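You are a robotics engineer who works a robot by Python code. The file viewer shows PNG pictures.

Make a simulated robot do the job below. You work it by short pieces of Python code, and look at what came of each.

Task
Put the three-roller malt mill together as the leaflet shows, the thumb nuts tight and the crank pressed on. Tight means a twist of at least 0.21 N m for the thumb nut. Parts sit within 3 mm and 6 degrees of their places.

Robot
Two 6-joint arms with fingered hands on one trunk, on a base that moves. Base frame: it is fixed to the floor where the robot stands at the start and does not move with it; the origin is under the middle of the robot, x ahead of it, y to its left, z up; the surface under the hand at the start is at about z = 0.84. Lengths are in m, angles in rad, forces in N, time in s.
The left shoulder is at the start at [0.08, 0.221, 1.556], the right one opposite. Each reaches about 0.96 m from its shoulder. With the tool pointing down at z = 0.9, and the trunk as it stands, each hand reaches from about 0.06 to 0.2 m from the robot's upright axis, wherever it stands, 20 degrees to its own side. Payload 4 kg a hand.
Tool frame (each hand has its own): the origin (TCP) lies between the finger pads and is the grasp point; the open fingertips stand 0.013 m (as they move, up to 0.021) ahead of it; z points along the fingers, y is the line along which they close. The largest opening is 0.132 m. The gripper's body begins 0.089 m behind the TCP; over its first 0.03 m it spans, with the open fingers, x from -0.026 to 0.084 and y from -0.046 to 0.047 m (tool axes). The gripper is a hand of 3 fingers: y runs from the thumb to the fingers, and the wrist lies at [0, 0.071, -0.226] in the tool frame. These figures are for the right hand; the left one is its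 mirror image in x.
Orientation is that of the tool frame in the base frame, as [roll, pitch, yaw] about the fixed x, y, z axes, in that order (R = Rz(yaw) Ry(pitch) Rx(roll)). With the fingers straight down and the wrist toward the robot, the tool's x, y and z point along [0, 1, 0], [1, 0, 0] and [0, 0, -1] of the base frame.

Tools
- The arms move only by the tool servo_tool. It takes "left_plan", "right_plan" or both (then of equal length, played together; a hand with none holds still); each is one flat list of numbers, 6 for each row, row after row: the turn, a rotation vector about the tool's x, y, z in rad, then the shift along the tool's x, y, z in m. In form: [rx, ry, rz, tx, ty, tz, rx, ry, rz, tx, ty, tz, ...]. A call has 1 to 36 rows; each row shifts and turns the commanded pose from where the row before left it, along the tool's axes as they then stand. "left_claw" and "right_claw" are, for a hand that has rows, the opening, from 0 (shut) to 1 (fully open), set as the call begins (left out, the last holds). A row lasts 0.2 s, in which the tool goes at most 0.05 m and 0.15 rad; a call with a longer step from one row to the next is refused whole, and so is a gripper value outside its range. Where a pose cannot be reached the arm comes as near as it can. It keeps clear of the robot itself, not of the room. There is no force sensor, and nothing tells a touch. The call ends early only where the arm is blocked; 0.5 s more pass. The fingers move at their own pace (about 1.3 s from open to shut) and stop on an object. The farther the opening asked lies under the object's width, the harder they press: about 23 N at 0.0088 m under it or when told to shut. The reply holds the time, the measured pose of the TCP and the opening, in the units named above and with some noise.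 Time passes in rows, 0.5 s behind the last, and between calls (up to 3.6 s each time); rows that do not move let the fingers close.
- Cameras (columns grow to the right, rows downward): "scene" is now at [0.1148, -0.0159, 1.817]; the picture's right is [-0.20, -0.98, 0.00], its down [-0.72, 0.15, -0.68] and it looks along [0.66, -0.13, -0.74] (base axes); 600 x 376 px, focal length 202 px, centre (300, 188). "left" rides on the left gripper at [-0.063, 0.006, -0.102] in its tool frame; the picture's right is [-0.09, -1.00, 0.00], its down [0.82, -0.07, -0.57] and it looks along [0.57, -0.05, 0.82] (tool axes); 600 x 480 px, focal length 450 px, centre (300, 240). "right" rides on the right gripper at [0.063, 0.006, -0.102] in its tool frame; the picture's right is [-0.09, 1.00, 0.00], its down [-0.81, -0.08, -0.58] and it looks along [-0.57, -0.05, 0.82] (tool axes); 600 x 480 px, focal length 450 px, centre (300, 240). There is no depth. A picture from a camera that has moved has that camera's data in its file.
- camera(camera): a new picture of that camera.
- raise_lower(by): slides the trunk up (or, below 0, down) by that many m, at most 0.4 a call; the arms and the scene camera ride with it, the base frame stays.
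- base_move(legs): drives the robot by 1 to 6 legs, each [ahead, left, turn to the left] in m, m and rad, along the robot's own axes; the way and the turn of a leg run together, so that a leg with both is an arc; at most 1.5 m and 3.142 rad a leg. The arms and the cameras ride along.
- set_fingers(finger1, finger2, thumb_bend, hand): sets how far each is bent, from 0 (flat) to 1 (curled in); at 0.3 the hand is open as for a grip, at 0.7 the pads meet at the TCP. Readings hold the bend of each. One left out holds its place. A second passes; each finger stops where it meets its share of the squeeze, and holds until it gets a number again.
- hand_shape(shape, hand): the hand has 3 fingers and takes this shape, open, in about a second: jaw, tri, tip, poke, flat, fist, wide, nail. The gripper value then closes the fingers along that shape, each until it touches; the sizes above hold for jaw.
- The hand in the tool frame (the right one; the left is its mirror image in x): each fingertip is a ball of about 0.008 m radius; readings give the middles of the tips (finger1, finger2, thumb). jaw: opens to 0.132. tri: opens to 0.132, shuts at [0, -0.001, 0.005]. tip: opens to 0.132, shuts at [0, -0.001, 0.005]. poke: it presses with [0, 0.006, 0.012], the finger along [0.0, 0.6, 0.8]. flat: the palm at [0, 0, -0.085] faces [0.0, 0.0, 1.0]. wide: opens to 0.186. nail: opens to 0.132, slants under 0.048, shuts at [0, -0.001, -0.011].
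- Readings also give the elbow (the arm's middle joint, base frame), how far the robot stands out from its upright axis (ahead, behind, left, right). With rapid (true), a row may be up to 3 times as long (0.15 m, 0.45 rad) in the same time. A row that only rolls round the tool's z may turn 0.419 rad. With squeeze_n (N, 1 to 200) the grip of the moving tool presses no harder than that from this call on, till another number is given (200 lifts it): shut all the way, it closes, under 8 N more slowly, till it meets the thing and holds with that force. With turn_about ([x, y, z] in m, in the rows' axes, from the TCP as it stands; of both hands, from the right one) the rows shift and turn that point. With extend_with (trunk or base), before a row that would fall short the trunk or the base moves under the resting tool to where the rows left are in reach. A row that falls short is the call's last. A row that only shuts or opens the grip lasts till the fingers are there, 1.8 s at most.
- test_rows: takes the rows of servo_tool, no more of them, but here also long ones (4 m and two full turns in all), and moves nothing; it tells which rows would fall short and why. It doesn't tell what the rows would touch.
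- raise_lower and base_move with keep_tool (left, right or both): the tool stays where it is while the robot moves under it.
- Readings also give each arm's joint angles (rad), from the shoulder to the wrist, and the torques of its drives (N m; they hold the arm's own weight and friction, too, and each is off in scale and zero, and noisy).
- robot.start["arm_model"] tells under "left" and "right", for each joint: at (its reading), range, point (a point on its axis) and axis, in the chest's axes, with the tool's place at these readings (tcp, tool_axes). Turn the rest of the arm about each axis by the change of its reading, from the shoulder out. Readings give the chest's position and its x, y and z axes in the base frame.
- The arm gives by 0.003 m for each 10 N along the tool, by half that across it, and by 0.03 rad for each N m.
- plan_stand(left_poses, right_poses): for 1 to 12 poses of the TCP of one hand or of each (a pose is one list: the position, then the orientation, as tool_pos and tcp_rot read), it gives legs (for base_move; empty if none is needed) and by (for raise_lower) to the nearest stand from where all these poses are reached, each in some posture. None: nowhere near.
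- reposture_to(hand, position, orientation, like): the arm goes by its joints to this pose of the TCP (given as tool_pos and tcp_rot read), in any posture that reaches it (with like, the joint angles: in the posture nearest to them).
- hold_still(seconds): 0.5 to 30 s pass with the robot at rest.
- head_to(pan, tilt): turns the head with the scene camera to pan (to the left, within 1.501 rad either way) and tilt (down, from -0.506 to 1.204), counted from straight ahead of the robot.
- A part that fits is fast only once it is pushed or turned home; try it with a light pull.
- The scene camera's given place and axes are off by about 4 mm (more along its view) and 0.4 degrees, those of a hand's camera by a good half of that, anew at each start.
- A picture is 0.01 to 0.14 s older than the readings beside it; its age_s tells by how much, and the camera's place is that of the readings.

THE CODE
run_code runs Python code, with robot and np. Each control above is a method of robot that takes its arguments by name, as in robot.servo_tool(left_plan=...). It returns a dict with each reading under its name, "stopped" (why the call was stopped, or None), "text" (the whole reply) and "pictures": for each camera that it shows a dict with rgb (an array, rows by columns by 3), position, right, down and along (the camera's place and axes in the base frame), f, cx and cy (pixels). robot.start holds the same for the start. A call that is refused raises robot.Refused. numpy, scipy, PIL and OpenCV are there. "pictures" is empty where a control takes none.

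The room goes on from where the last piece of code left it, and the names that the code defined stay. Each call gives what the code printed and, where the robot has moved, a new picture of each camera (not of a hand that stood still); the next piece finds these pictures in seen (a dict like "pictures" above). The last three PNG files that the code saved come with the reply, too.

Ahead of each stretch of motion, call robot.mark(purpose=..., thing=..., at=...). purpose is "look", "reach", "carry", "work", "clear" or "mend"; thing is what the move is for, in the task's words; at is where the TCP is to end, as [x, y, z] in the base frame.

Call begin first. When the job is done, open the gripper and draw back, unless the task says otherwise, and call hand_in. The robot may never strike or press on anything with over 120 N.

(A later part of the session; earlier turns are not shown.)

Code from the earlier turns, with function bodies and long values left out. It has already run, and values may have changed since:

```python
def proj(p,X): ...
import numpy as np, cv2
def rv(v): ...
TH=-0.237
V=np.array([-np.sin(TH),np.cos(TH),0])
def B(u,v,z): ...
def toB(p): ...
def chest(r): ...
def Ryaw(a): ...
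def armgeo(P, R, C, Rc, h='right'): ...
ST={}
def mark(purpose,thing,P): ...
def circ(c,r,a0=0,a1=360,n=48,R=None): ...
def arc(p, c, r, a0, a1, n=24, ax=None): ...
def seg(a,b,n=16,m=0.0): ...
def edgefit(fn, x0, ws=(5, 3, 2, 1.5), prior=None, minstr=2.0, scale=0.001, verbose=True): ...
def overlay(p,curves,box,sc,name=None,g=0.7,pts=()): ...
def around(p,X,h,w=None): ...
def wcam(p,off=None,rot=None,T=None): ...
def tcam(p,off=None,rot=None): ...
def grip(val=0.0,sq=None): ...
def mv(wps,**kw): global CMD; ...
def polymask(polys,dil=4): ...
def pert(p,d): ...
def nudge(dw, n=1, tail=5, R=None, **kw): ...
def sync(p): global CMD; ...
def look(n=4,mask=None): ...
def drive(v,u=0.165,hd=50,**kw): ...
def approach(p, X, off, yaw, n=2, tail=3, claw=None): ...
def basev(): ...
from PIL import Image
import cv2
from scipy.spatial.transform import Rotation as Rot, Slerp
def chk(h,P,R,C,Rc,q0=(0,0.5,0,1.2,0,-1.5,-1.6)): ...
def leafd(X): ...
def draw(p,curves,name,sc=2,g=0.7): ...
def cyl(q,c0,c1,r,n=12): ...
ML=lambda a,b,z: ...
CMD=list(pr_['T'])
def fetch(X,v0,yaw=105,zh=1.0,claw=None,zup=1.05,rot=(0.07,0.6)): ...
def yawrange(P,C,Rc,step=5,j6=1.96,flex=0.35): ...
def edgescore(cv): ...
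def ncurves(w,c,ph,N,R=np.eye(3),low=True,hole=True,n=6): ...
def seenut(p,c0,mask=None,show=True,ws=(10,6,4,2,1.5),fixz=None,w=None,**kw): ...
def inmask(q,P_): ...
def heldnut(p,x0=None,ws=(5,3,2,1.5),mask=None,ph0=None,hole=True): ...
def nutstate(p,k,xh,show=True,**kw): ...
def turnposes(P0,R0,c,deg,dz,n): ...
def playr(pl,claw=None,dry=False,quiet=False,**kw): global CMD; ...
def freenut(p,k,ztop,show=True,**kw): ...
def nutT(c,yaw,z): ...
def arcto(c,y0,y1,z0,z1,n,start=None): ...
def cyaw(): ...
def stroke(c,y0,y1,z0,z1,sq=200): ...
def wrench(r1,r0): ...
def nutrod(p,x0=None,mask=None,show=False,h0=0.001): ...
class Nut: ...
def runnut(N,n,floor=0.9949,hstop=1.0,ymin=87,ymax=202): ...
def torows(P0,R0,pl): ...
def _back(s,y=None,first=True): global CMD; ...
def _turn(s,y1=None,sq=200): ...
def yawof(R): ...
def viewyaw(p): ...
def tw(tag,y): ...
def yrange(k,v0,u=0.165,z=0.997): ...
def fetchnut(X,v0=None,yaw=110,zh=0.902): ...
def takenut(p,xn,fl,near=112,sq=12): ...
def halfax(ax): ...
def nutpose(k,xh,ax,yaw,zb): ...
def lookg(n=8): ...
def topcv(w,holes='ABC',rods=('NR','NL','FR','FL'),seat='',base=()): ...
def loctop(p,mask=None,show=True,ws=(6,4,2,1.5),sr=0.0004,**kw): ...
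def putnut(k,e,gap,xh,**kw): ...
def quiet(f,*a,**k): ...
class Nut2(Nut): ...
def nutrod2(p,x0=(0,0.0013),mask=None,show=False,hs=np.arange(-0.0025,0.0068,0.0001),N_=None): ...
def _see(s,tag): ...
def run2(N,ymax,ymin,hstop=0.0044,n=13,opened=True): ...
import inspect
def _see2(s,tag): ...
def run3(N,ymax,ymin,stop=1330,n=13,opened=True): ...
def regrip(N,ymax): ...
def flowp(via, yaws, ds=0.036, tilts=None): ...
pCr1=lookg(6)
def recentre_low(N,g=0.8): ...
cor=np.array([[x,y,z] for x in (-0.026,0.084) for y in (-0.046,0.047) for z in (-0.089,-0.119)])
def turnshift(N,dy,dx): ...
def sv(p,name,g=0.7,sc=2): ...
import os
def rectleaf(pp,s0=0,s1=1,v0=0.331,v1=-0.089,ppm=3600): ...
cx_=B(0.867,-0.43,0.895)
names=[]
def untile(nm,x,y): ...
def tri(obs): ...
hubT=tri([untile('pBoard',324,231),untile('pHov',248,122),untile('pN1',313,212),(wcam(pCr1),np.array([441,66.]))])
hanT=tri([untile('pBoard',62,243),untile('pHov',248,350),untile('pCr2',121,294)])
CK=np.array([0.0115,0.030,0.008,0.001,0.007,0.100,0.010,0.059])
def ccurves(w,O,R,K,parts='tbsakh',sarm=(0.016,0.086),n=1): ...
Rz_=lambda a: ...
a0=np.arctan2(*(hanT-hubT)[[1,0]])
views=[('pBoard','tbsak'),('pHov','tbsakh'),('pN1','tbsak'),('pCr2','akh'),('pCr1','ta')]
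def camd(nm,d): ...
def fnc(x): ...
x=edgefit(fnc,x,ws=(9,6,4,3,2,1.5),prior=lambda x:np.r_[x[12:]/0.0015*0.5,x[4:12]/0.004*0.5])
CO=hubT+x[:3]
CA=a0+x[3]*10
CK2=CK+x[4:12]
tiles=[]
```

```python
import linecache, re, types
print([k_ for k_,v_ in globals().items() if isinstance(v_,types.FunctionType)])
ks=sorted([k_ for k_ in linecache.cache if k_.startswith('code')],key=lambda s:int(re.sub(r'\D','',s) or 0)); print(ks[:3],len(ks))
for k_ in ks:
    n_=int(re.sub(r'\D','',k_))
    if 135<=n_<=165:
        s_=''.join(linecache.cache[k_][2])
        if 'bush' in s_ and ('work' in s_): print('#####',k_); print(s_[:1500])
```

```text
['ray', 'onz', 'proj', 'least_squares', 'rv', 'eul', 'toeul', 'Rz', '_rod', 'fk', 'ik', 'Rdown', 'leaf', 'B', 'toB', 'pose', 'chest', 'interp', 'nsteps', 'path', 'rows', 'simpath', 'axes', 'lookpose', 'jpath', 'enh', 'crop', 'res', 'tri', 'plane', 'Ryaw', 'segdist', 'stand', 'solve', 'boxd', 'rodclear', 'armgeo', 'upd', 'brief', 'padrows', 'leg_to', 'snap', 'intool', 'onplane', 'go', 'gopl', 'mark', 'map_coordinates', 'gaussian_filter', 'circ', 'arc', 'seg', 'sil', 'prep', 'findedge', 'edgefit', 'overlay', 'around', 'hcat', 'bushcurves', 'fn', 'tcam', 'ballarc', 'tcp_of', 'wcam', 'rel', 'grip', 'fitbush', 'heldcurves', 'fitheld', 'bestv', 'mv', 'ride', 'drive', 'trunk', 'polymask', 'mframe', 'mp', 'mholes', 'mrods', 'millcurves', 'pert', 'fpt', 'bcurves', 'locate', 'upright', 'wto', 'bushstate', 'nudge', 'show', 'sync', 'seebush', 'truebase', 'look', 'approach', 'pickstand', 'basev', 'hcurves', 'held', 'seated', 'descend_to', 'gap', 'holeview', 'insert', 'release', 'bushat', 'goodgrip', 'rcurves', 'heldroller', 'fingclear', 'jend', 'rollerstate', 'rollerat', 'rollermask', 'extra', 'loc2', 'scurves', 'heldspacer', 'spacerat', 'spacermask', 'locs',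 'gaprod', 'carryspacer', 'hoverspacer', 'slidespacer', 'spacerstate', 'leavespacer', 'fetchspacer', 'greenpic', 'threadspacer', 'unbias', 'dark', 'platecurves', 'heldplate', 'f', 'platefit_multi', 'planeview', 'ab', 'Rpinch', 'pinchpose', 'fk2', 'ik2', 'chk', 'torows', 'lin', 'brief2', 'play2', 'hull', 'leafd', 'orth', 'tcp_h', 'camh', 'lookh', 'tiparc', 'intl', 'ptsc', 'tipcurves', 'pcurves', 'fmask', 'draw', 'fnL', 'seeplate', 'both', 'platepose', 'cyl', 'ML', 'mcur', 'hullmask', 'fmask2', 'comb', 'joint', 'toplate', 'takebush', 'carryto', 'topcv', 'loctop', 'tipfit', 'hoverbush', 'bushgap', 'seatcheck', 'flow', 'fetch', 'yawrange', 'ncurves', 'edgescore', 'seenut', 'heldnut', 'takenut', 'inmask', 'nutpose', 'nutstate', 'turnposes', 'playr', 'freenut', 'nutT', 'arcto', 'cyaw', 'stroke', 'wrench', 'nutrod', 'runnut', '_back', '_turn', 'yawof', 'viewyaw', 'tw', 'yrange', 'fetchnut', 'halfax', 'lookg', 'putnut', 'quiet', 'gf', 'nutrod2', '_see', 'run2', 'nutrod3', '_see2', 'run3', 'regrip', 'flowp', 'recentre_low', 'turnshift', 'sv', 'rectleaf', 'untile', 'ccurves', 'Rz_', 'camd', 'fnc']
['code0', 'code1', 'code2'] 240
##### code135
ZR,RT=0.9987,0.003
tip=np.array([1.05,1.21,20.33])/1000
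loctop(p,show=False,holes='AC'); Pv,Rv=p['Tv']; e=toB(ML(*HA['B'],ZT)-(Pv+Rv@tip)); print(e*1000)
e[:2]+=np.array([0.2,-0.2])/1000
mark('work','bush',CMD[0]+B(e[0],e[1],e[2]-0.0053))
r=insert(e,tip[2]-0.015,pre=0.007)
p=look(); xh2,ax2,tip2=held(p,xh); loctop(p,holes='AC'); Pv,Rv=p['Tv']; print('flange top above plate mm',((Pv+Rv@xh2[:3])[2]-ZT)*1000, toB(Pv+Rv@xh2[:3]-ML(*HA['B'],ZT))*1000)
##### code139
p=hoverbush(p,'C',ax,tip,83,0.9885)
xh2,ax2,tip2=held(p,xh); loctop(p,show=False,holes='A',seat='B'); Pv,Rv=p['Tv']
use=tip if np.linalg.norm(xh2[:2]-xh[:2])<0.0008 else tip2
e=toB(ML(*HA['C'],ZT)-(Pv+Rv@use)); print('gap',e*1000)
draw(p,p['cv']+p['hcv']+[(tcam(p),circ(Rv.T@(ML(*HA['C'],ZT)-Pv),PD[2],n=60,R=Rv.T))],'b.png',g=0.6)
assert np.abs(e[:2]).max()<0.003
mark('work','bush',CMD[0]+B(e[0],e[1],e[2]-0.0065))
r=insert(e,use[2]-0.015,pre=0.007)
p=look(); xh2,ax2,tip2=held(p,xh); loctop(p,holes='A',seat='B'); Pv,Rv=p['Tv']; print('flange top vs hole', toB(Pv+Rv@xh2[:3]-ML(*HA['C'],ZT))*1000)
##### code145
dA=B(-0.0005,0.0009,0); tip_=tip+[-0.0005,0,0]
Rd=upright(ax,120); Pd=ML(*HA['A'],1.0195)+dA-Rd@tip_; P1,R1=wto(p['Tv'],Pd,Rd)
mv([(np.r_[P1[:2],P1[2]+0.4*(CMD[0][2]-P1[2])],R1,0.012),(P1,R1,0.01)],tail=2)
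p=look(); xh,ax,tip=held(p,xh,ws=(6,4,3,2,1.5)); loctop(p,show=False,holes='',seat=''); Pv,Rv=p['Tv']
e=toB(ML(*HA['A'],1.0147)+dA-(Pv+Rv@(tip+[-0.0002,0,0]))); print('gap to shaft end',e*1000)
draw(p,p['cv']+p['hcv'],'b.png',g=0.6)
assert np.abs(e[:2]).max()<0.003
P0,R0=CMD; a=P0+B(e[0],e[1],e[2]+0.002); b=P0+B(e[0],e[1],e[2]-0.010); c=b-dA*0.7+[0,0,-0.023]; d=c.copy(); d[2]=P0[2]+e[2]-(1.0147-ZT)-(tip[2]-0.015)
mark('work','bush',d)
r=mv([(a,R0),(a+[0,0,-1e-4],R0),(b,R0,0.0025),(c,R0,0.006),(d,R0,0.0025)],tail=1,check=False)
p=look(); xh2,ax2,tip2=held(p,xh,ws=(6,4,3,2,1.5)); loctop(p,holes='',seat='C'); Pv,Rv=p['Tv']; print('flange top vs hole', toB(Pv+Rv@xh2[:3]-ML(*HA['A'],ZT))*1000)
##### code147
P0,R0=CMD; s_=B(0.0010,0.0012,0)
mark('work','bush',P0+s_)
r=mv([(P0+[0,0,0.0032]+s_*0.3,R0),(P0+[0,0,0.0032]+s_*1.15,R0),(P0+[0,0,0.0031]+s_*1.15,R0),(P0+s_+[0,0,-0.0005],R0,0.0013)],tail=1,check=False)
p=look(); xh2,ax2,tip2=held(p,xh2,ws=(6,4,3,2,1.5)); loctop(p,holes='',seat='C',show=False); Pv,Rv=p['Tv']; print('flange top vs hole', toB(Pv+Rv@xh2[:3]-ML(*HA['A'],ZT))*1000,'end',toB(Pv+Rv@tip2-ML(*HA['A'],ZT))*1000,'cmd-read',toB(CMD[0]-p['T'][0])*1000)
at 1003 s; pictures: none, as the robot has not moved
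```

```python
import json,glob
# base places from the saved scene pictures' data
S_=[]
for f in sorted(glob.glob('pics/*_scene.json'),key=lambda s:int(os.path.basename(s).split('_')[0])):
    try:
        j=json.load(open(f)); 
        if 'position' in j: S_.append((int(os.path.basename(f).split('_')[0]),*np.round(toB(np.array(j['position'])),2)))
    except Exception as e: pass
last=None
for s_ in S_:
    if last is None or np.abs(np.array(s_[1:3])-last).max()>0.06: print(s_[0],[float(a) for a in s_[1:]],end='; '); last=np.array(s_[1:3])
print(); print({k_:v_ for k_,v_ in ST['r'].items() if k_ not in ('text','pictures') and ('stand' in k_ or 'out' in k_ or 'left_t' in k_)})
print(ST['r']['text'][:1500])
C,Rc=chest(ST['r']); ex=Rz_(CA)[:,0]
for v0 in (-0.33,-0.36,-0.39,-0.42):
    for z in (0.888,1.0):
        P_=CO+ex*0.031; P_[2]=z; chk('right',P_,Ryaw(174.7),C+V*(v0-basev()),Rc,q0=(0.6,0.3,0,1.3,-0.2,-1.0,-2.8))
```

```text
0 [0.12, 0.01, 1.82]; 39 [0.26, 0.06, 1.8]; 94 [0.26, 0.19, 1.77]; 129 [0.25, 0.0, 1.77]; 149 [0.26, 0.2, 1.77]; 181 [0.26, -0.09, 1.77]; 213 [0.26, 0.06, 1.77]; 238 [0.26, -0.16, 1.77]; 265 [0.25, 0.1, 1.77]; 303 [0.26, -0.36, 1.77]; 323 [0.25, -0.01, 1.77]; 361 [0.25, -0.26, 1.77]; 387 [0.25, 0.03, 1.77]; 417 [0.25, -0.14, 1.77]; 443 [0.26, 0.12, 1.77]; 482 [0.26, -0.2, 1.77]; 496 [0.26, 0.01, 1.77]; 529 [0.25, -0.27, 1.77]; 549 [0.26, 0.0, 1.77]; 588 [0.26, -0.35, 1.77]; 602 [0.26, -0.09, 1.77]; 635 [0.26, -0.44, 1.77]; 706 [0.24, -0.51, 1.77]; 795 [0.25, 0.12, 1.65]; 870 [0.25, -0.07, 1.77]; 898 [0.26, 0.02, 1.77]; 931 [0.25, -0.19, 1.77]; 951 [0.26, 0.21, 1.77]; 983 [0.26, -0.19, 1.77]; 1004 [0.25, -0.06, 1.77]; 1355 [0.25, 0.22, 1.77]; 1699 [0.26, -0.06, 1.77]; 1734 [0.25, 0.14, 1.77]; 2055 [0.25, -0.07, 1.77]; 2092 [0.25, 0.04, 1.77]; 
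{'left_tool_pos': [0.3319, 0.245, 1.0049], 'left_tcp_rot': [2.266, -0.03, 0.686], "right joints allow a turn about the tool's z of": [0.698, -1.745], 'stands out': [0.746, 0.29, 0.297, 0.435]}
time_s: 1003.0
left_tool_pos: [0.3319, 0.245, 1.0049]
left_tcp_rot: [2.266, -0.03, 0.686]
left_grip_width: 0.0361
left_shape: jaw
left_bend: [0.59, 0.59, 0.59]
left_fingertips: [[-0.0116, 0.0259, 0.0058], [0.012, 0.0259, 0.0051], [-0.0003, -0.0278, 0.0045]]
left_joint angles: [0.079, -0.518, 0.0, 2.276, 0.18, -1.728, -1.566]
left_joint torques: [-0.07, -2.45, -0.87, 7.26, 0.37, 0.01, 0.37]
left_elbow: [-0.0131, 0.1141, 1.1764]
right_tool_pos: [0.9135, 0.0733, 0.9957]
right_tcp_rot: [-3.14, -0.002, -3.11]
right_grip_width: 0.037
right_shape: jaw
right_bend: [0.59, 0.59, 0.59]
right_fingertips: [[0.0119, 0.026, 0.005], [-0.0124, 0.0264, 0.0058], [0.0008, -0.0279, 0.0043]]
right_joint angles: [0.152, 0.717, 0.0, 0.838, -0.648, -1.84, -1.21]
right_joint torques: [-2.13, 16.85, -1.28, 6.48, -0.3, -0.41, 0.27]
right_elbow: [0.603, -0.0141, 1.2643]
right joints allow a turn about the tool's z of: [0.698, -1.745]
trunk travel left (down, up): [-0.775, 0.065]
robot x, y, heading: [0.1664, -0.0116, 0.632]
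stands out: [0.746, 0.29, 0.297, 0.435]
chest position: [0.1683, -0.009, 1.523]
chest axes: [[0.8079, 0.5894, -0.0019], [-0.5894, 0.8079, 0.0003], [0.0017, 0.0009, 1.0]]
head pan, tilt: [-1.052, 1.0]
   right [ 0.8739 -0.4054  0.888 ] q [ 0.8317  0.1115  0.      1.4493 -0.109  -0.8705 -2.9737] err 0.0000 leaf 0.311 elbow [ 0.4622 -0.4111  1.1548] wrist [ 0.8036 -0.3988  1.1137]
   right [ 0.8739 -0.4054  1.    ] q [ 0.8277  0.1241  0.      1.7604 -0.0967 -1.193  -3.002 ] err 0.0018 leaf 0.329 elbow [ 0.4668 -0.4106  1.1558] wrist [ 0.8035 -0.3973  1.2255]
   right [ 0.8739 -0.4054  0.888 ] q [ 0.7608  0.1174  0.      1.4418 -0.1672 -0.8787 -2.8819] err 0.0000 leaf 0.314 elbow [ 0.4639 -0.4352  1.1553] wrist [ 0.8036 -0.3988  1.1137]
   right [ 0.8739 -0.4054  1.    ] q [ 0.7604  0.1298  0.      1.7536 -0.1382 -1.1993 -2.9385] err 0.0000 leaf 0.334 elbow [ 0.4685 -0.4347  1.1563] wrist [ 0.8036 -0.3988  1.2257]
   right [ 0.8739 -0.4054  0.888 ] q [ 0.6909  0.1293  0.      1.4269 -0.223  -0.8893 -2.7925] err 0.0000 leaf 0.315 elbow [ 0.4674 -0.4588  1.1563] wrist [ 0.8036 -0.3988  1.1137]
   right [ 0.8739 -0.4054  1.    ] q [ 0.6906  0.1408  0.      1.7396 -0.185  -1.207  -2.8676] err 0.0000 leaf 0.337 elbow [ 0.4716 -0.458   1.1573] wrist [ 0.8036 -0.3988  1.2257]
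   right [ 0.8739 -0.4054  0.888 ] q [ 0.6227  0.147   0.      1.4045 -0.2757 -0.9015 -2.7064] err 0.0000 leaf 0.315 elbow [ 0.4725 -0.4815  1.1579] wrist [ 0.8036 -0.3988  1.1137]
   right [ 0.8739 -0.4054  1.    ] q [ 0.6225  0.1571  0.      1.7187 -0.2299 -1.2159 -2.7987] err 0.0000 leaf 0.338 elbow [ 0.4761 -0.4806  1.1588] wrist [ 0.8036 -0.3988  1.2257]
at 1003 s; pictures: none, as the robot has not moved
```

```python
sync(look()); SG=0.031; ex=Rz_(CA)[:,0]; Xg=CO+ex*SG; v0=-0.38
b0=toB(CMD[0]); bx=toB(Xg)-[0,v0-basev(),0]; print(b0,bx)
wp=flowp([b0,[b0[0],b0[1],1.012],[b0[0],b0[1]-0.004,1.036],[0.875,0.22,1.052],[0.875,0.10,1.04],[bx[0],bx[1],0.995]],[cyaw(),cyaw()+6,cyaw()+15,140,165,174.7])
C,Rc=chest(ST['r'])
for P,R,_ in wp:
    W_=np.array([toB(P+R@c) for c in cor]); print(toB(P),round(yawof(R)),np.round(armgeo(P,R,C,Rc),2),leafd(W_).min().round(3))
t=robot.test_rows(right_plan=torows(*CMD,[(P,R) for P,R,_ in wp]))['text']; print(t); assert t.startswith('every')
mark('reach','crank',Xg)
r=mv(wp,tail=0); assert r is not None and r['stopped'] is None
p=drive(v0); p=lookg(6); pC0=p
w_=dict(wcam(p)); w_.pop('mask',None); draw(p,ccurves(w_,CO,Rz_(CA),CK2,'tbsak'),'a.png')
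```

```text
[0.8703 0.285  0.9951] [0.8739 0.0038 0.8882]
[0.8703 0.285  1.0088] 110 [0.69 0.15 1.75 0.68] 0.029
[0.8703 0.284  1.0248] 116 [0.79 0.15 1.74 0.67] 0.03
[0.8703 0.2799 1.0375] 122 [0.89 0.16 1.73 0.65] 0.037
[0.8718 0.2656 1.0451] 128 [0.99 0.16 1.69 0.63] 0.044
[0.8741 0.2412 1.0505] 135 [1.12 0.16 1.64 0.61] 0.051
[0.875  0.2143 1.0519] 141 [1.23 0.15 1.57 0.59] 0.055
[0.875  0.1837 1.0504] 149 [1.34 0.15 1.49 0.57] 0.058
[0.875  0.1494 1.047 ] 157 [1.43 0.15 1.41 0.55] 0.062
[0.875  0.1152 1.0424] 163 [1.5  0.14 1.34 0.53] 0.065
[0.875  0.084  1.0362] 167 [1.54 0.14 1.28 0.52] 0.067
[0.8747 0.0549 1.0244] 170 [1.55 0.13 1.22 0.51] 0.068
[0.8743 0.0281 1.0098] 173 [1.55 0.12 1.16 0.52] 0.07
[0.8739 0.0038 0.995 ] 175 [1.53 0.11 1.1  0.52] 0.073
every row is in reach
right fingertips at the last pose, as now bent (base frame): [[0.822, -0.204, 0.988], [0.828, -0.181, 0.987], [0.877, -0.211, 0.989]]
rows 13 leaflet clearance 0.109 min flex 0.90
t 1006.3 stopped None TCP [0.8735 0.0022 0.9938] yaw 174.6 z [0.0048 0.0016] w 0.037 | base [0.1644 0.0281] hd 49.7 zc 1.5225
  q [0.726, 0.12, 0.0, 1.747, -0.162, -1.183, -2.894] tau [-2.25, 9.09, -1.6, 7.23, -0.09, 0.37, 0.26]
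t 1008.6 stopped None TCP [ 0.8714 -0.4105  0.9941] yaw 174.5 z [0.0064 0.0084] w 0.037 | base [ 0.1638 -0.386 ] hd 49.7 zc 1.5219
  q [0.723, 0.119, 0.0, 1.752, -0.166, -1.185, -2.89] tau [-2.34, 9.19, -1.21, 7.43, -0.17, 0.24, 0.27]
code119:6: RuntimeWarning: invalid value encountered in sqrt
  of=sg*s*r*np.sqrt(1-(r/d)**2)-e*r*r/d; o.append((q,seg(c0+of,c1+of,n,0.02)))
at 1009 s; pictures: scene, right, left, a.png
```

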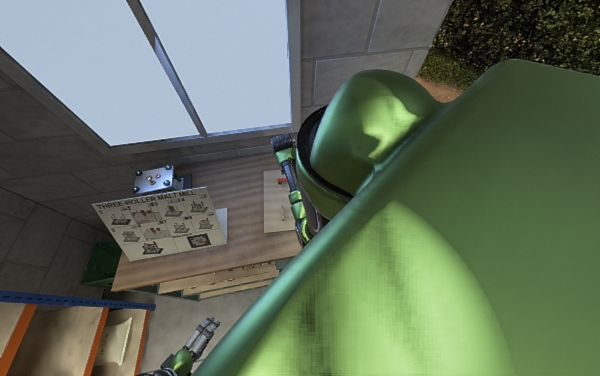

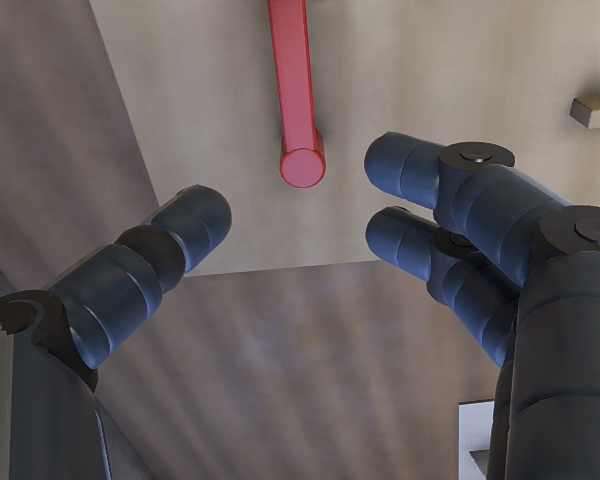

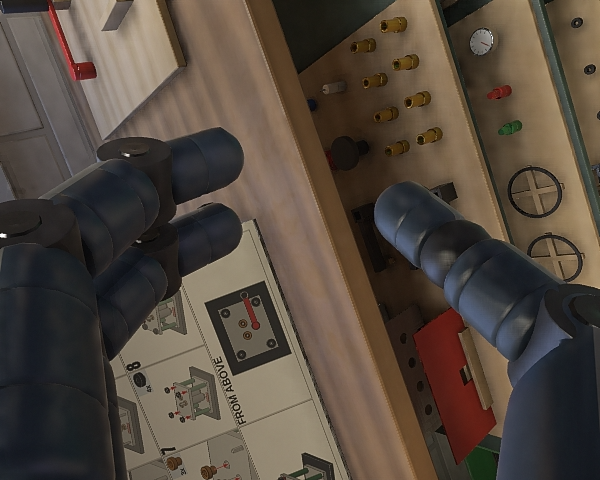

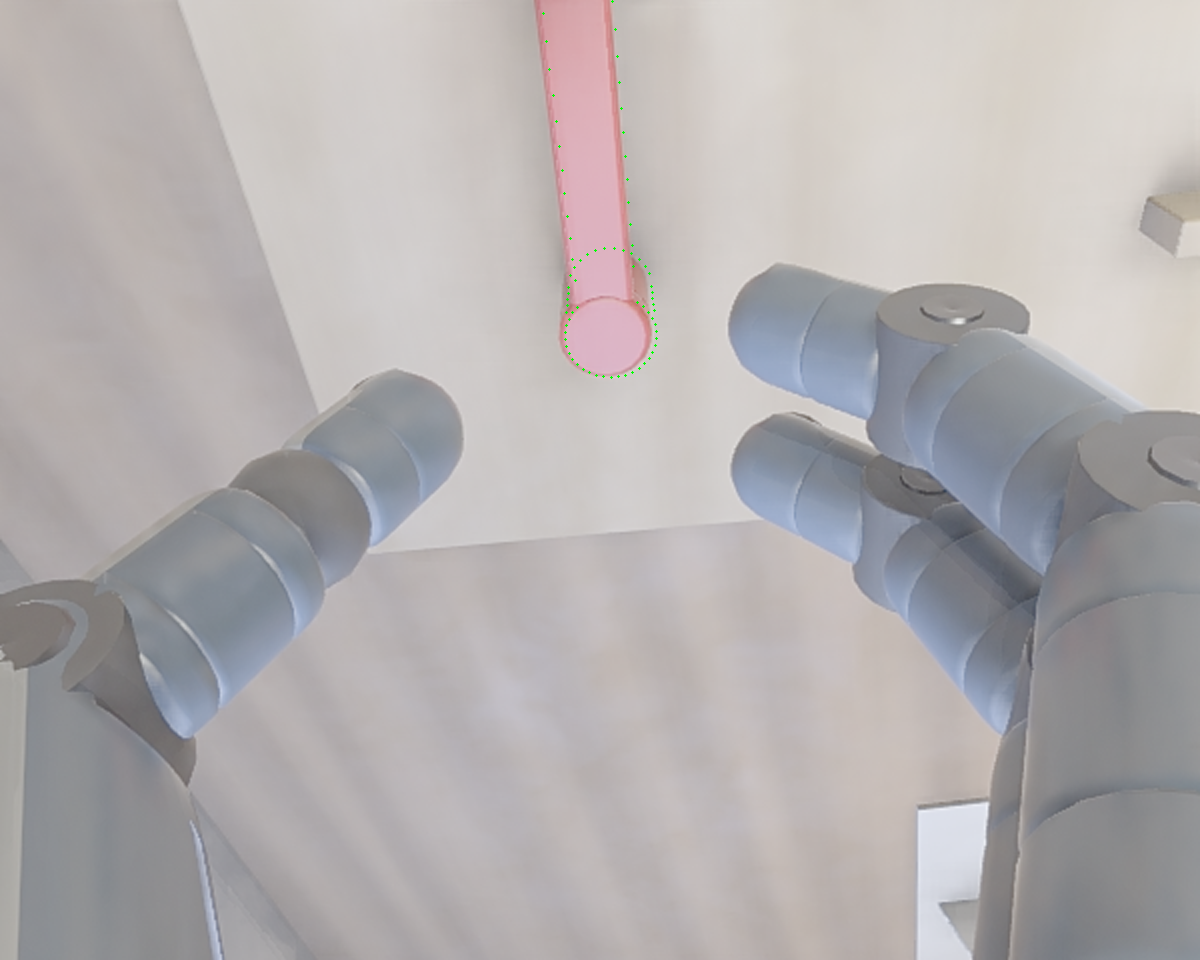

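```python
def ccur2(w,O,R,K,sarm=(0.016,0.075),hub=True,n=1):
    rh,H,hw,da,ta,L,rk,hk=K; ex,ey,ez=R.T; cam=w['position']; o=[(w,circ(O,rh,48,312,30*n,R))]
    for sg in (1,-1):
        dz=da+ta if sg*((cam-O)@ey)>hw else da
        o.append((w,seg(O+ex*sarm[0]+sg*ey*hw-ez*dz,O+ex*sarm[1]+sg*ey*hw-ez*dz,16*n)))
    if hub: o+=cyl(w,O-ez*0.012,O-ez*(H-0.003),rh,6*n)
    return o
x=edgefit(lambda x:ccur2(w_,CO+[x[0],x[1],0],Rz_(CA+x[2]*10),CK2+[x[3],0,x[4],0,0,0,0,0],sarm=(0.016,0.065),hub=False),np.zeros(5),ws=(6,4,2,1.5))
CO1=CO+[x[0],x[1],0]; CA1=CA+x[2]*10; print(toB(CO1),np.degrees(CA1-TH),x[3:]*1000)
yw=np.degrees(CA1-TH)+270; print(yw); Xg=CO1+Rz_(CA1)[:,0]*SG
mark('reach','crank',Xg); approach(p,Xg,(0,-0.0004,0.001),yw)
p=lookg(6); pC1=p; w_=dict(wcam(p)); w_.pop('mask',None); draw(p,ccur2(w_,CO1,Rz_(CA1),CK2),'a.png')
```

```text
edgefit n 62 med|r| 0.12 p90 0.32 sd(mm) [0.06 0.1  0.16 0.06 0.05]
[ 0.8779 -0.3751  0.8882] -95.53532489170532 [0.208  0.5263]
174.46467510829467
rows 7 leaflet clearance 0.315 min flex 1.45
t 1010.1 stopped None TCP [ 0.8735 -0.4016  0.8897] yaw 174.4 z [ 0.0036 -0.0004] w 0.037 | base [ 0.1635 -0.3811] hd 49.7 zc 1.5223
  q [0.712, 0.119, 0.0, 1.449, -0.208, -0.894, -2.815] tau [-1.44, 9.14, -1.48, 7.45, 0.0, 0.38, 0.22]
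at 1010 s; pictures: scene, right, left, a.png
```

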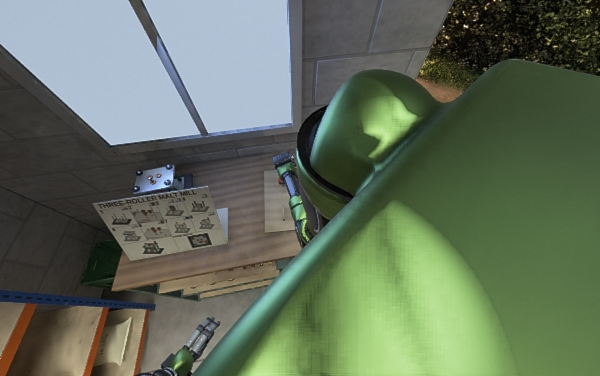

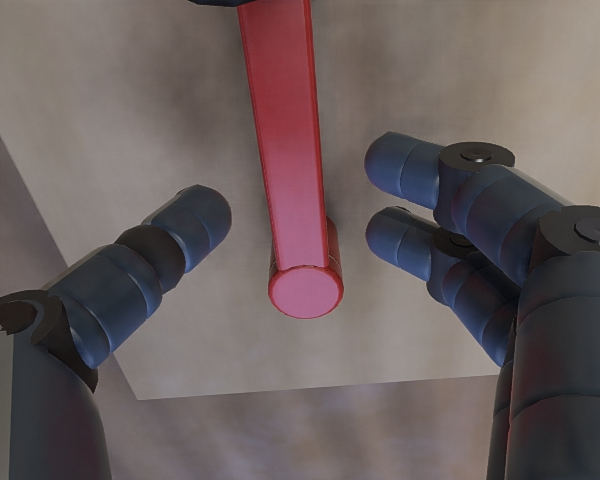

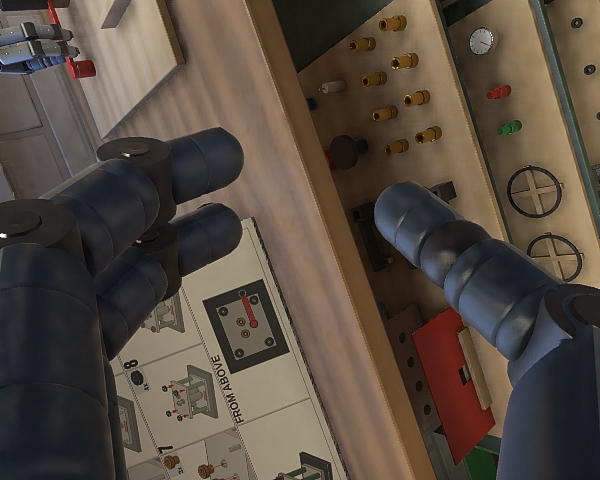

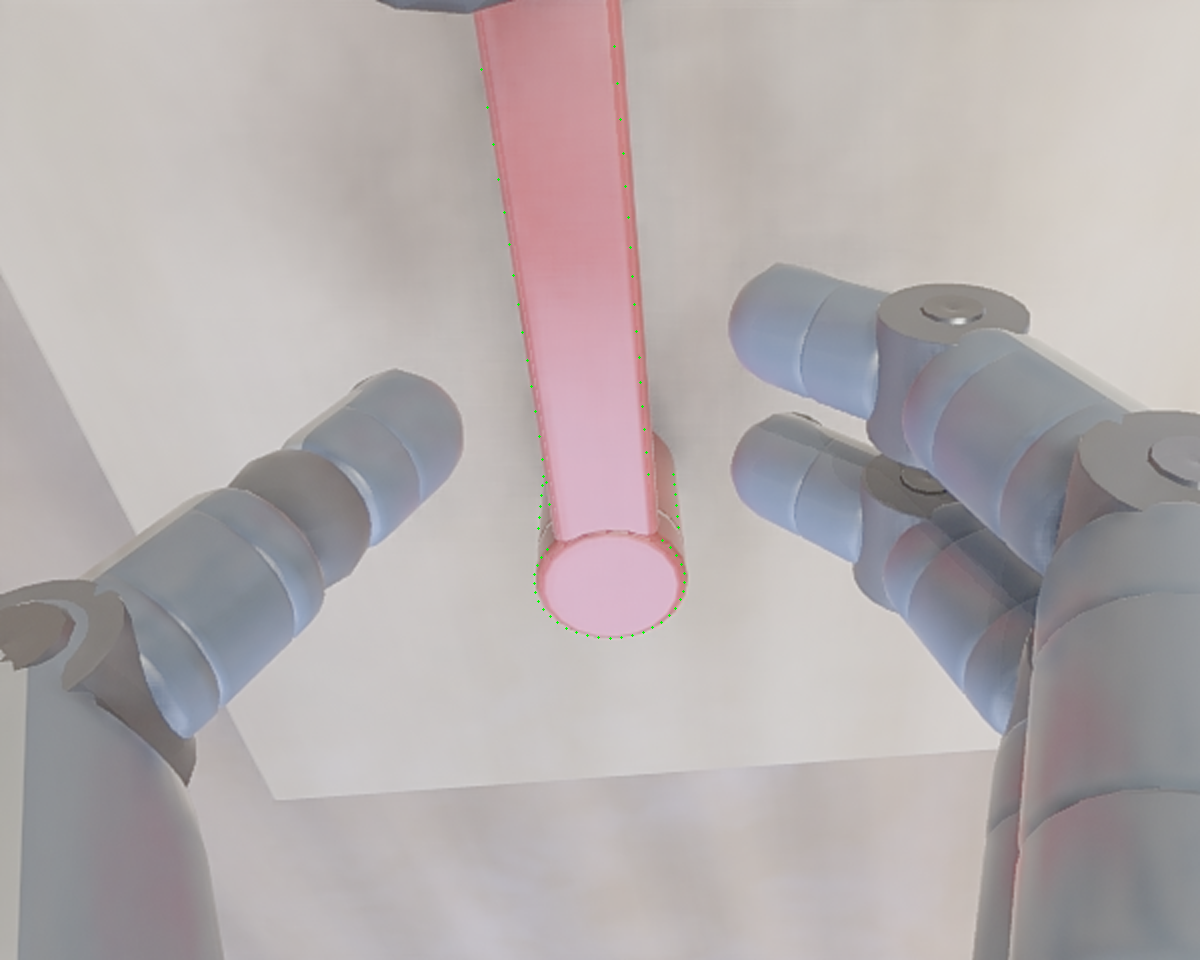

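```python
w0=dict(wcam(pC0)); w0.pop('mask',None); w1=dict(w_)
def ccur3(w,O,R,K,sarm=(0.016,0.078),hub=True,handle=True):
    rh,H,hw,da,ta,L,rk,hk,yk=K; ex,ey,ez=R.T; cam=w['position']; o=[(w,circ(O,rh,50,310,44,R))]
    for sg in (1,-1): o.append((w,seg(O+ex*sarm[0]+sg*ey*hw-ez*0.001,O+ex*sarm[1]+sg*ey*hw-ez*0.001,24)))
    if hub: o+=cyl(w,O-ez*0.003,O-ez*(H-0.003),rh+0.0001,12)
    if handle: o.append((w,circ(O+ex*L+ey*yk+ez*hk,rk,150,205,16,R)))
    return o
K0=np.r_[0.0119,0.031,0.0079,0,0.007,0.100,0.0108,0.058,0]
def f2(x):
    O=CO1+x[:3]; R=Rz_(CA1+x[3]*10); K=K0+[x[4],0,x[5],0,0,x[6],0,0,x[7]]; wa=dict(w1); wa['position']=w1['position']+x[8:11]
    return ccur3(w0,O,R,K,sarm=(0.016,0.065),hub=False,handle=False)+ccur3(wa,O,R,K)
draw(pC1,f2(np.zeros(11))[3:],'b.png')
x=edgefit(f2,np.zeros(11),ws=(8,5,3,2,1.5),prior=lambda x:np.r_[x[8:11]/0.001*0.5,x[6:8]/0.003*0.5])
K3=K0+[x[4],0,x[5],0,0,x[6],0,0,x[7]]; O1=CO1+x[:3]-x[8:11]; R1c=Rz_(CA1+x[3]*10); P,R=pC1['T']
print(x*1000,K3*1000); Ot=R.T@(O1-P); Rt=R.T@R1c; print('hub top in tool',Ot*1000,'axes',np.round(Rt,4))
draw(pC1,f2(x)[3:],'a.png')
```

```text
edgefit n 216 med|r| 0.19 p90 0.52 sd(mm) [0.42 0.94 2.09 0.06 0.14 0.09 0.96 0.19 0.15 0.35 0.96]
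[ 0.5036  0.9868 -2.153  -0.1082  0.1281  0.0843 -0.0209  0.0972  0.1514 -0.8477 -0.0144] [12.0281 31.      7.9843  0.      7.     99.9791 10.8    58.      0.0972]
hub top in tool [-29.2175  -1.1396   3.5847] axes [[ 1.     -0.0001  0.0001]
 [-0.0001 -1.     -0.003 ]
 [ 0.0001  0.003  -1.    ]]
at 1010 s; pictures: b.png, a.png
```

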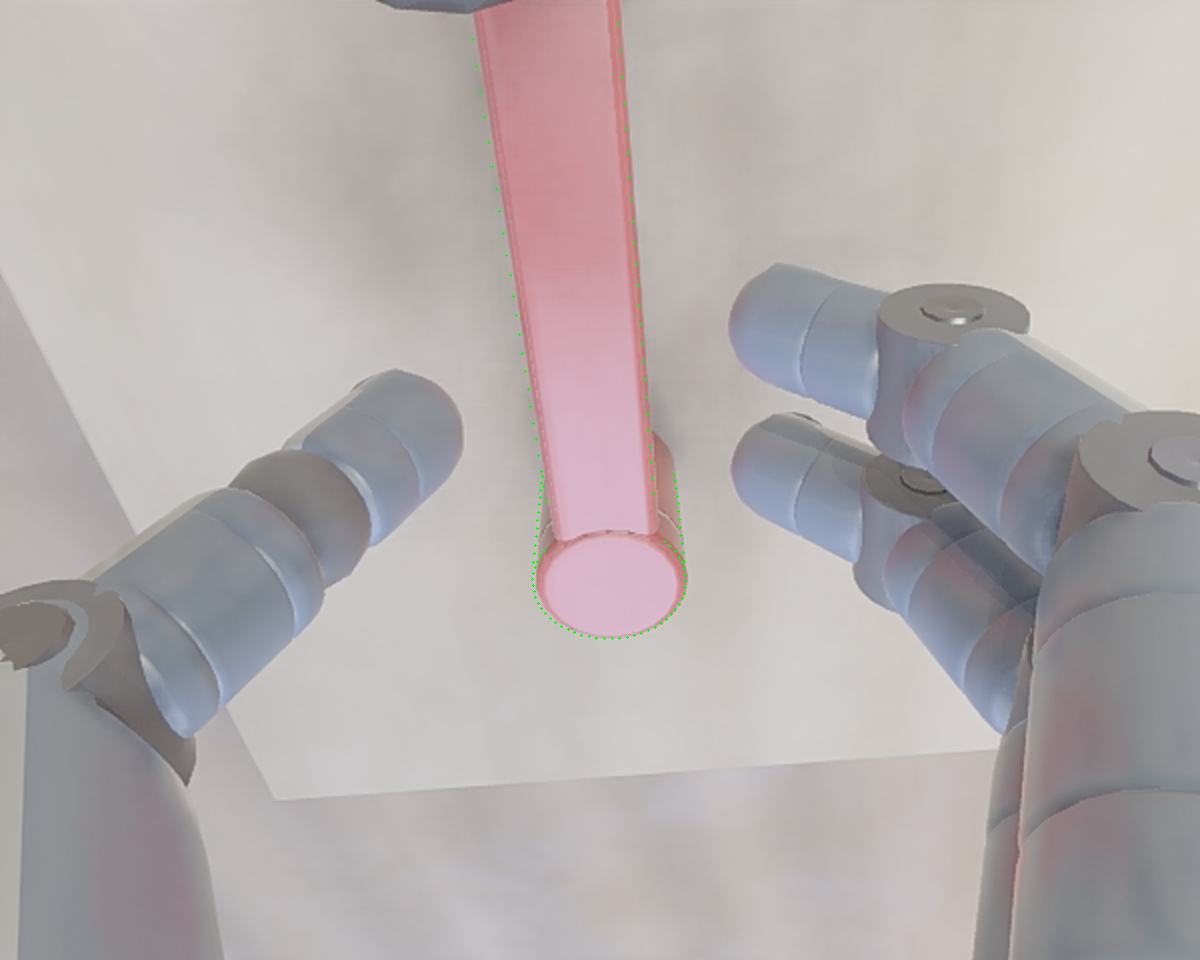

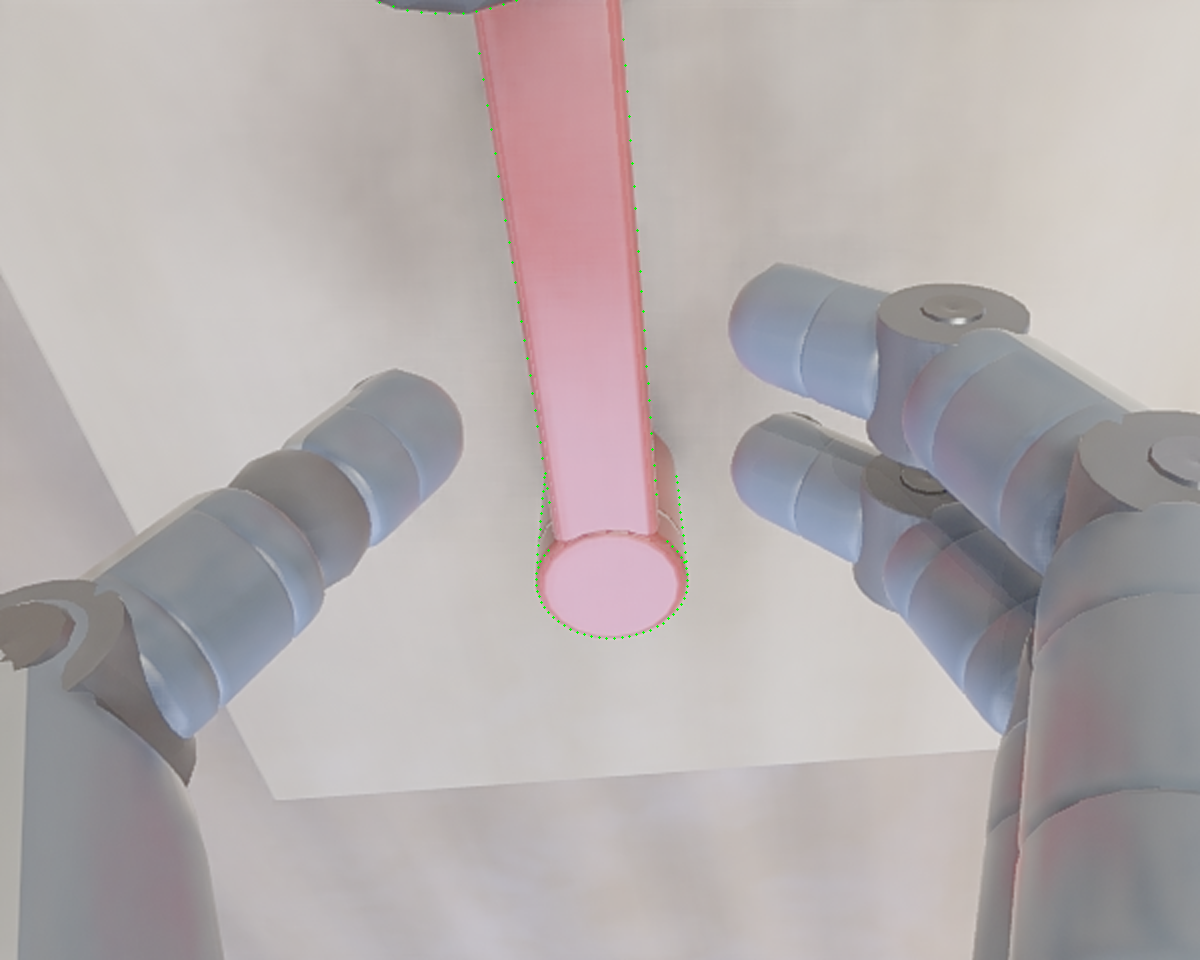

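```python
P0,R0=CMD; a=P0+R0@np.array([0,-0.0006,0.0028]); mark('reach','crank',a)
playr([(a,R0)],quiet=True); grip(0,200)
mark('carry','crank',a+[0,0,0.035]); nudge((0,0,0.035),n=5,tail=1)
p=lookg(6); pC2=p
MKC=polymask([[(0,0),(600,0),(600,480),(0,480)]]) if False else np.ones((480,600),bool)
def heldcrank(p,x0=np.zeros(6),ws=(8,5,3,2,1.5),mask=None,show=True):
    q=tcam(p); q.pop('mask',None)
    if mask is not None: q['mask']=mask
    T_=lambda x:(Ot0+x[:3],rv(x[3:6]*20)@Rt)
    x=edgefit(lambda x:ccur3(q,*T_(x),K3),x0,ws=ws,prior=lambda x:x[3:6]*20/0.1)
    O,R=T_(x); print('hub top in tool',O*1000,'up axis deg',np.degrees(R[:2,2]),'yaw %.2f'%np.degrees(R[1,0])); p['hcv']=ccur3(q,O,R,K3)
    if show: draw(p,p['hcv'],'a.png')
    return x,O,R
Ot0=Ot.copy(); print(ST['r']['right_fingertips']); sv(p,'a.png')
```

```text
t 1012.5 stopped None TCP [ 0.8752 -0.4017  0.8862] yaw 174.5 z [0.0038 0.0016] w 0.0126 | base [ 0.1635 -0.3808] hd 49.7 zc 1.5223
  q [0.712, 0.122, 0.0, 1.435, -0.208, -0.885, -2.813] tau [-1.57, 11.05, -1.09, 7.46, -0.15, 0.76, 0.17]
  tips [[0.0118, 0.014, 0.0048], [-0.0126, 0.0141, 0.0049], [-0.0004, -0.0132, 0.0031]] [0.67, 0.67, 0.66]
t 1014.2 stopped None TCP [ 0.8759 -0.4028  0.9219] yaw 174.4 z [-0.0009 -0.0049] w 0.0125 | base [ 0.1638 -0.3811] hd 49.7 zc 1.5223
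  q [0.71, 0.119, 0.0, 1.543, -0.201, -0.988, -2.838] tau [-2.27, 10.4, -1.14, 7.47, -0.19, 0.31, 0.2]
[[0.0118, 0.014, 0.0048], [-0.0112, 0.0131, 0.0063], [-0.0004, -0.0132, 0.0031]]
at 1014 s; pictures: scene, right, a.png
```

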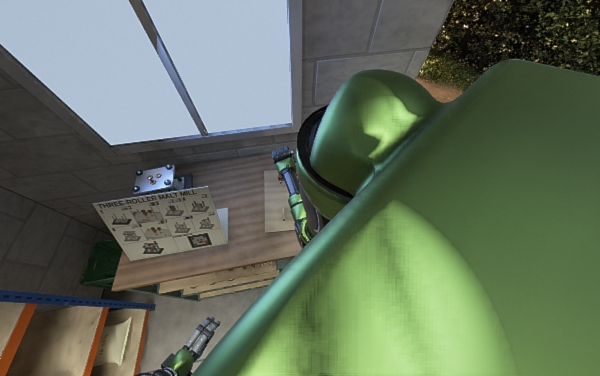

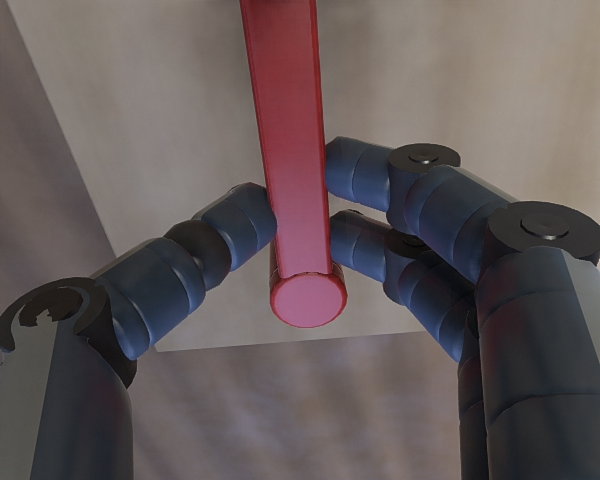

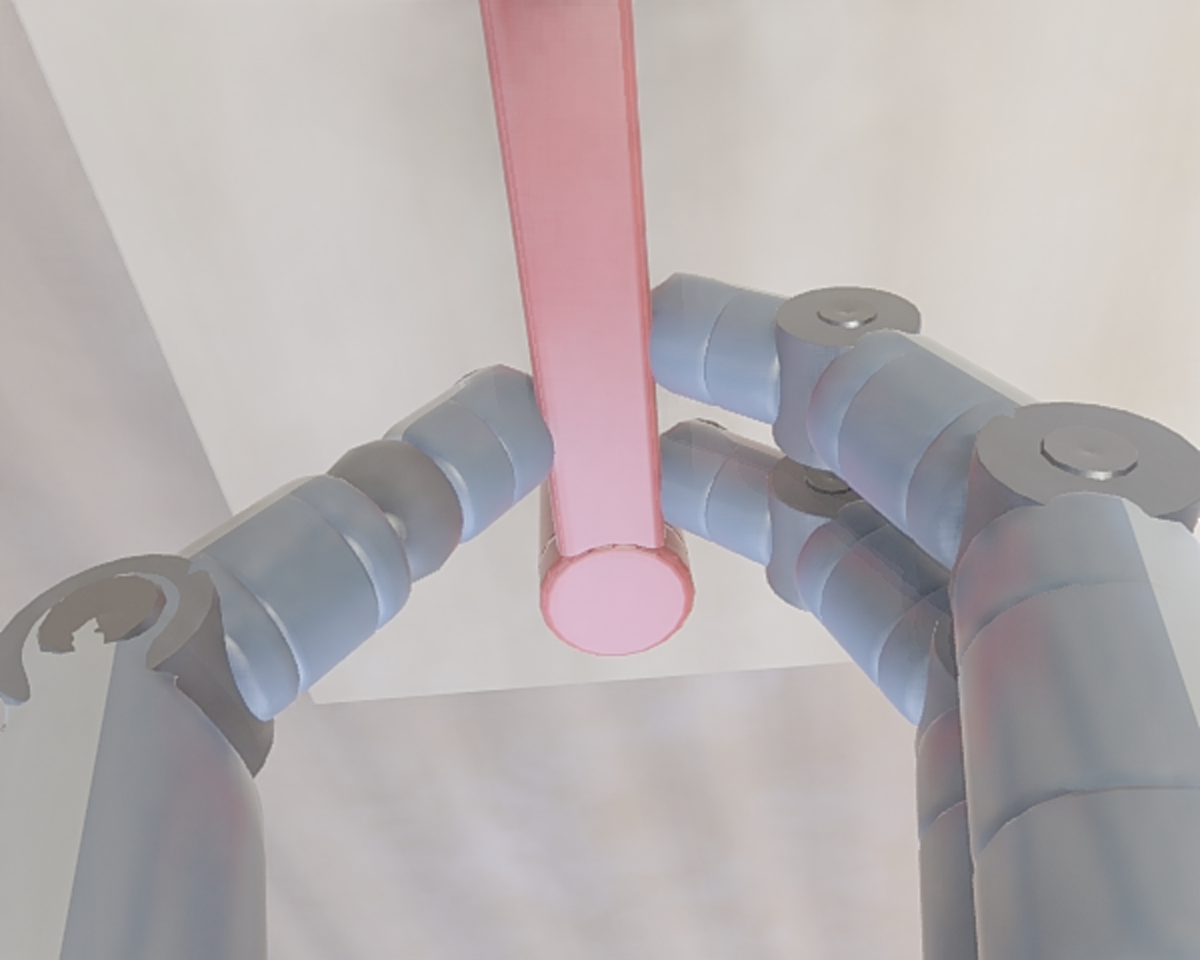

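```python
yy,xx_=np.mgrid[:480,:600]
MKC=~(((xx_<283)&(yy>178)&(yy<246))|((xx_>320)&(yy>136)&(yy<200))|((xx_>324)&(yy>205)&(yy<268)))
xc,Oh,Rh=heldcrank(p,np.r_[0,0.001,-0.0028,0,0,0],mask=MKC)
pl_s=[robot.camera(camera='left')['pictures']['left'] for _ in range(5)]; pL=dict(pl_s[0]); pL['rgb']=np.mean([np.asarray(a['rgb'],float) for a in pl_s],0)
P,R=p['T']; wl=dict(pL); 
cv=ccurves(wl,P+R@Oh,R@Rh,np.r_[0.012,0.030,0.008,0,0.007,0.1,0.011,0.058],'tbsakh')
im=draw(pL,[],'b.png',sc=8); im2=draw(pL,cv,'b.png',sc=8); Image.fromarray(np.hstack([im[:800,:800],im2[:800,:800]])).save('b.png')
```

```text
edgefit n 89 med|r| 0.21 p90 0.55 sd(mm) [0.25 0.04 0.23 0.2  0.26 0.04]
hub top in tool [-28.3888  -0.3047  -1.0106] up axis deg [1.8426 2.5613] yaw 0.26
at 1014 s; pictures: a.png, b.png
```

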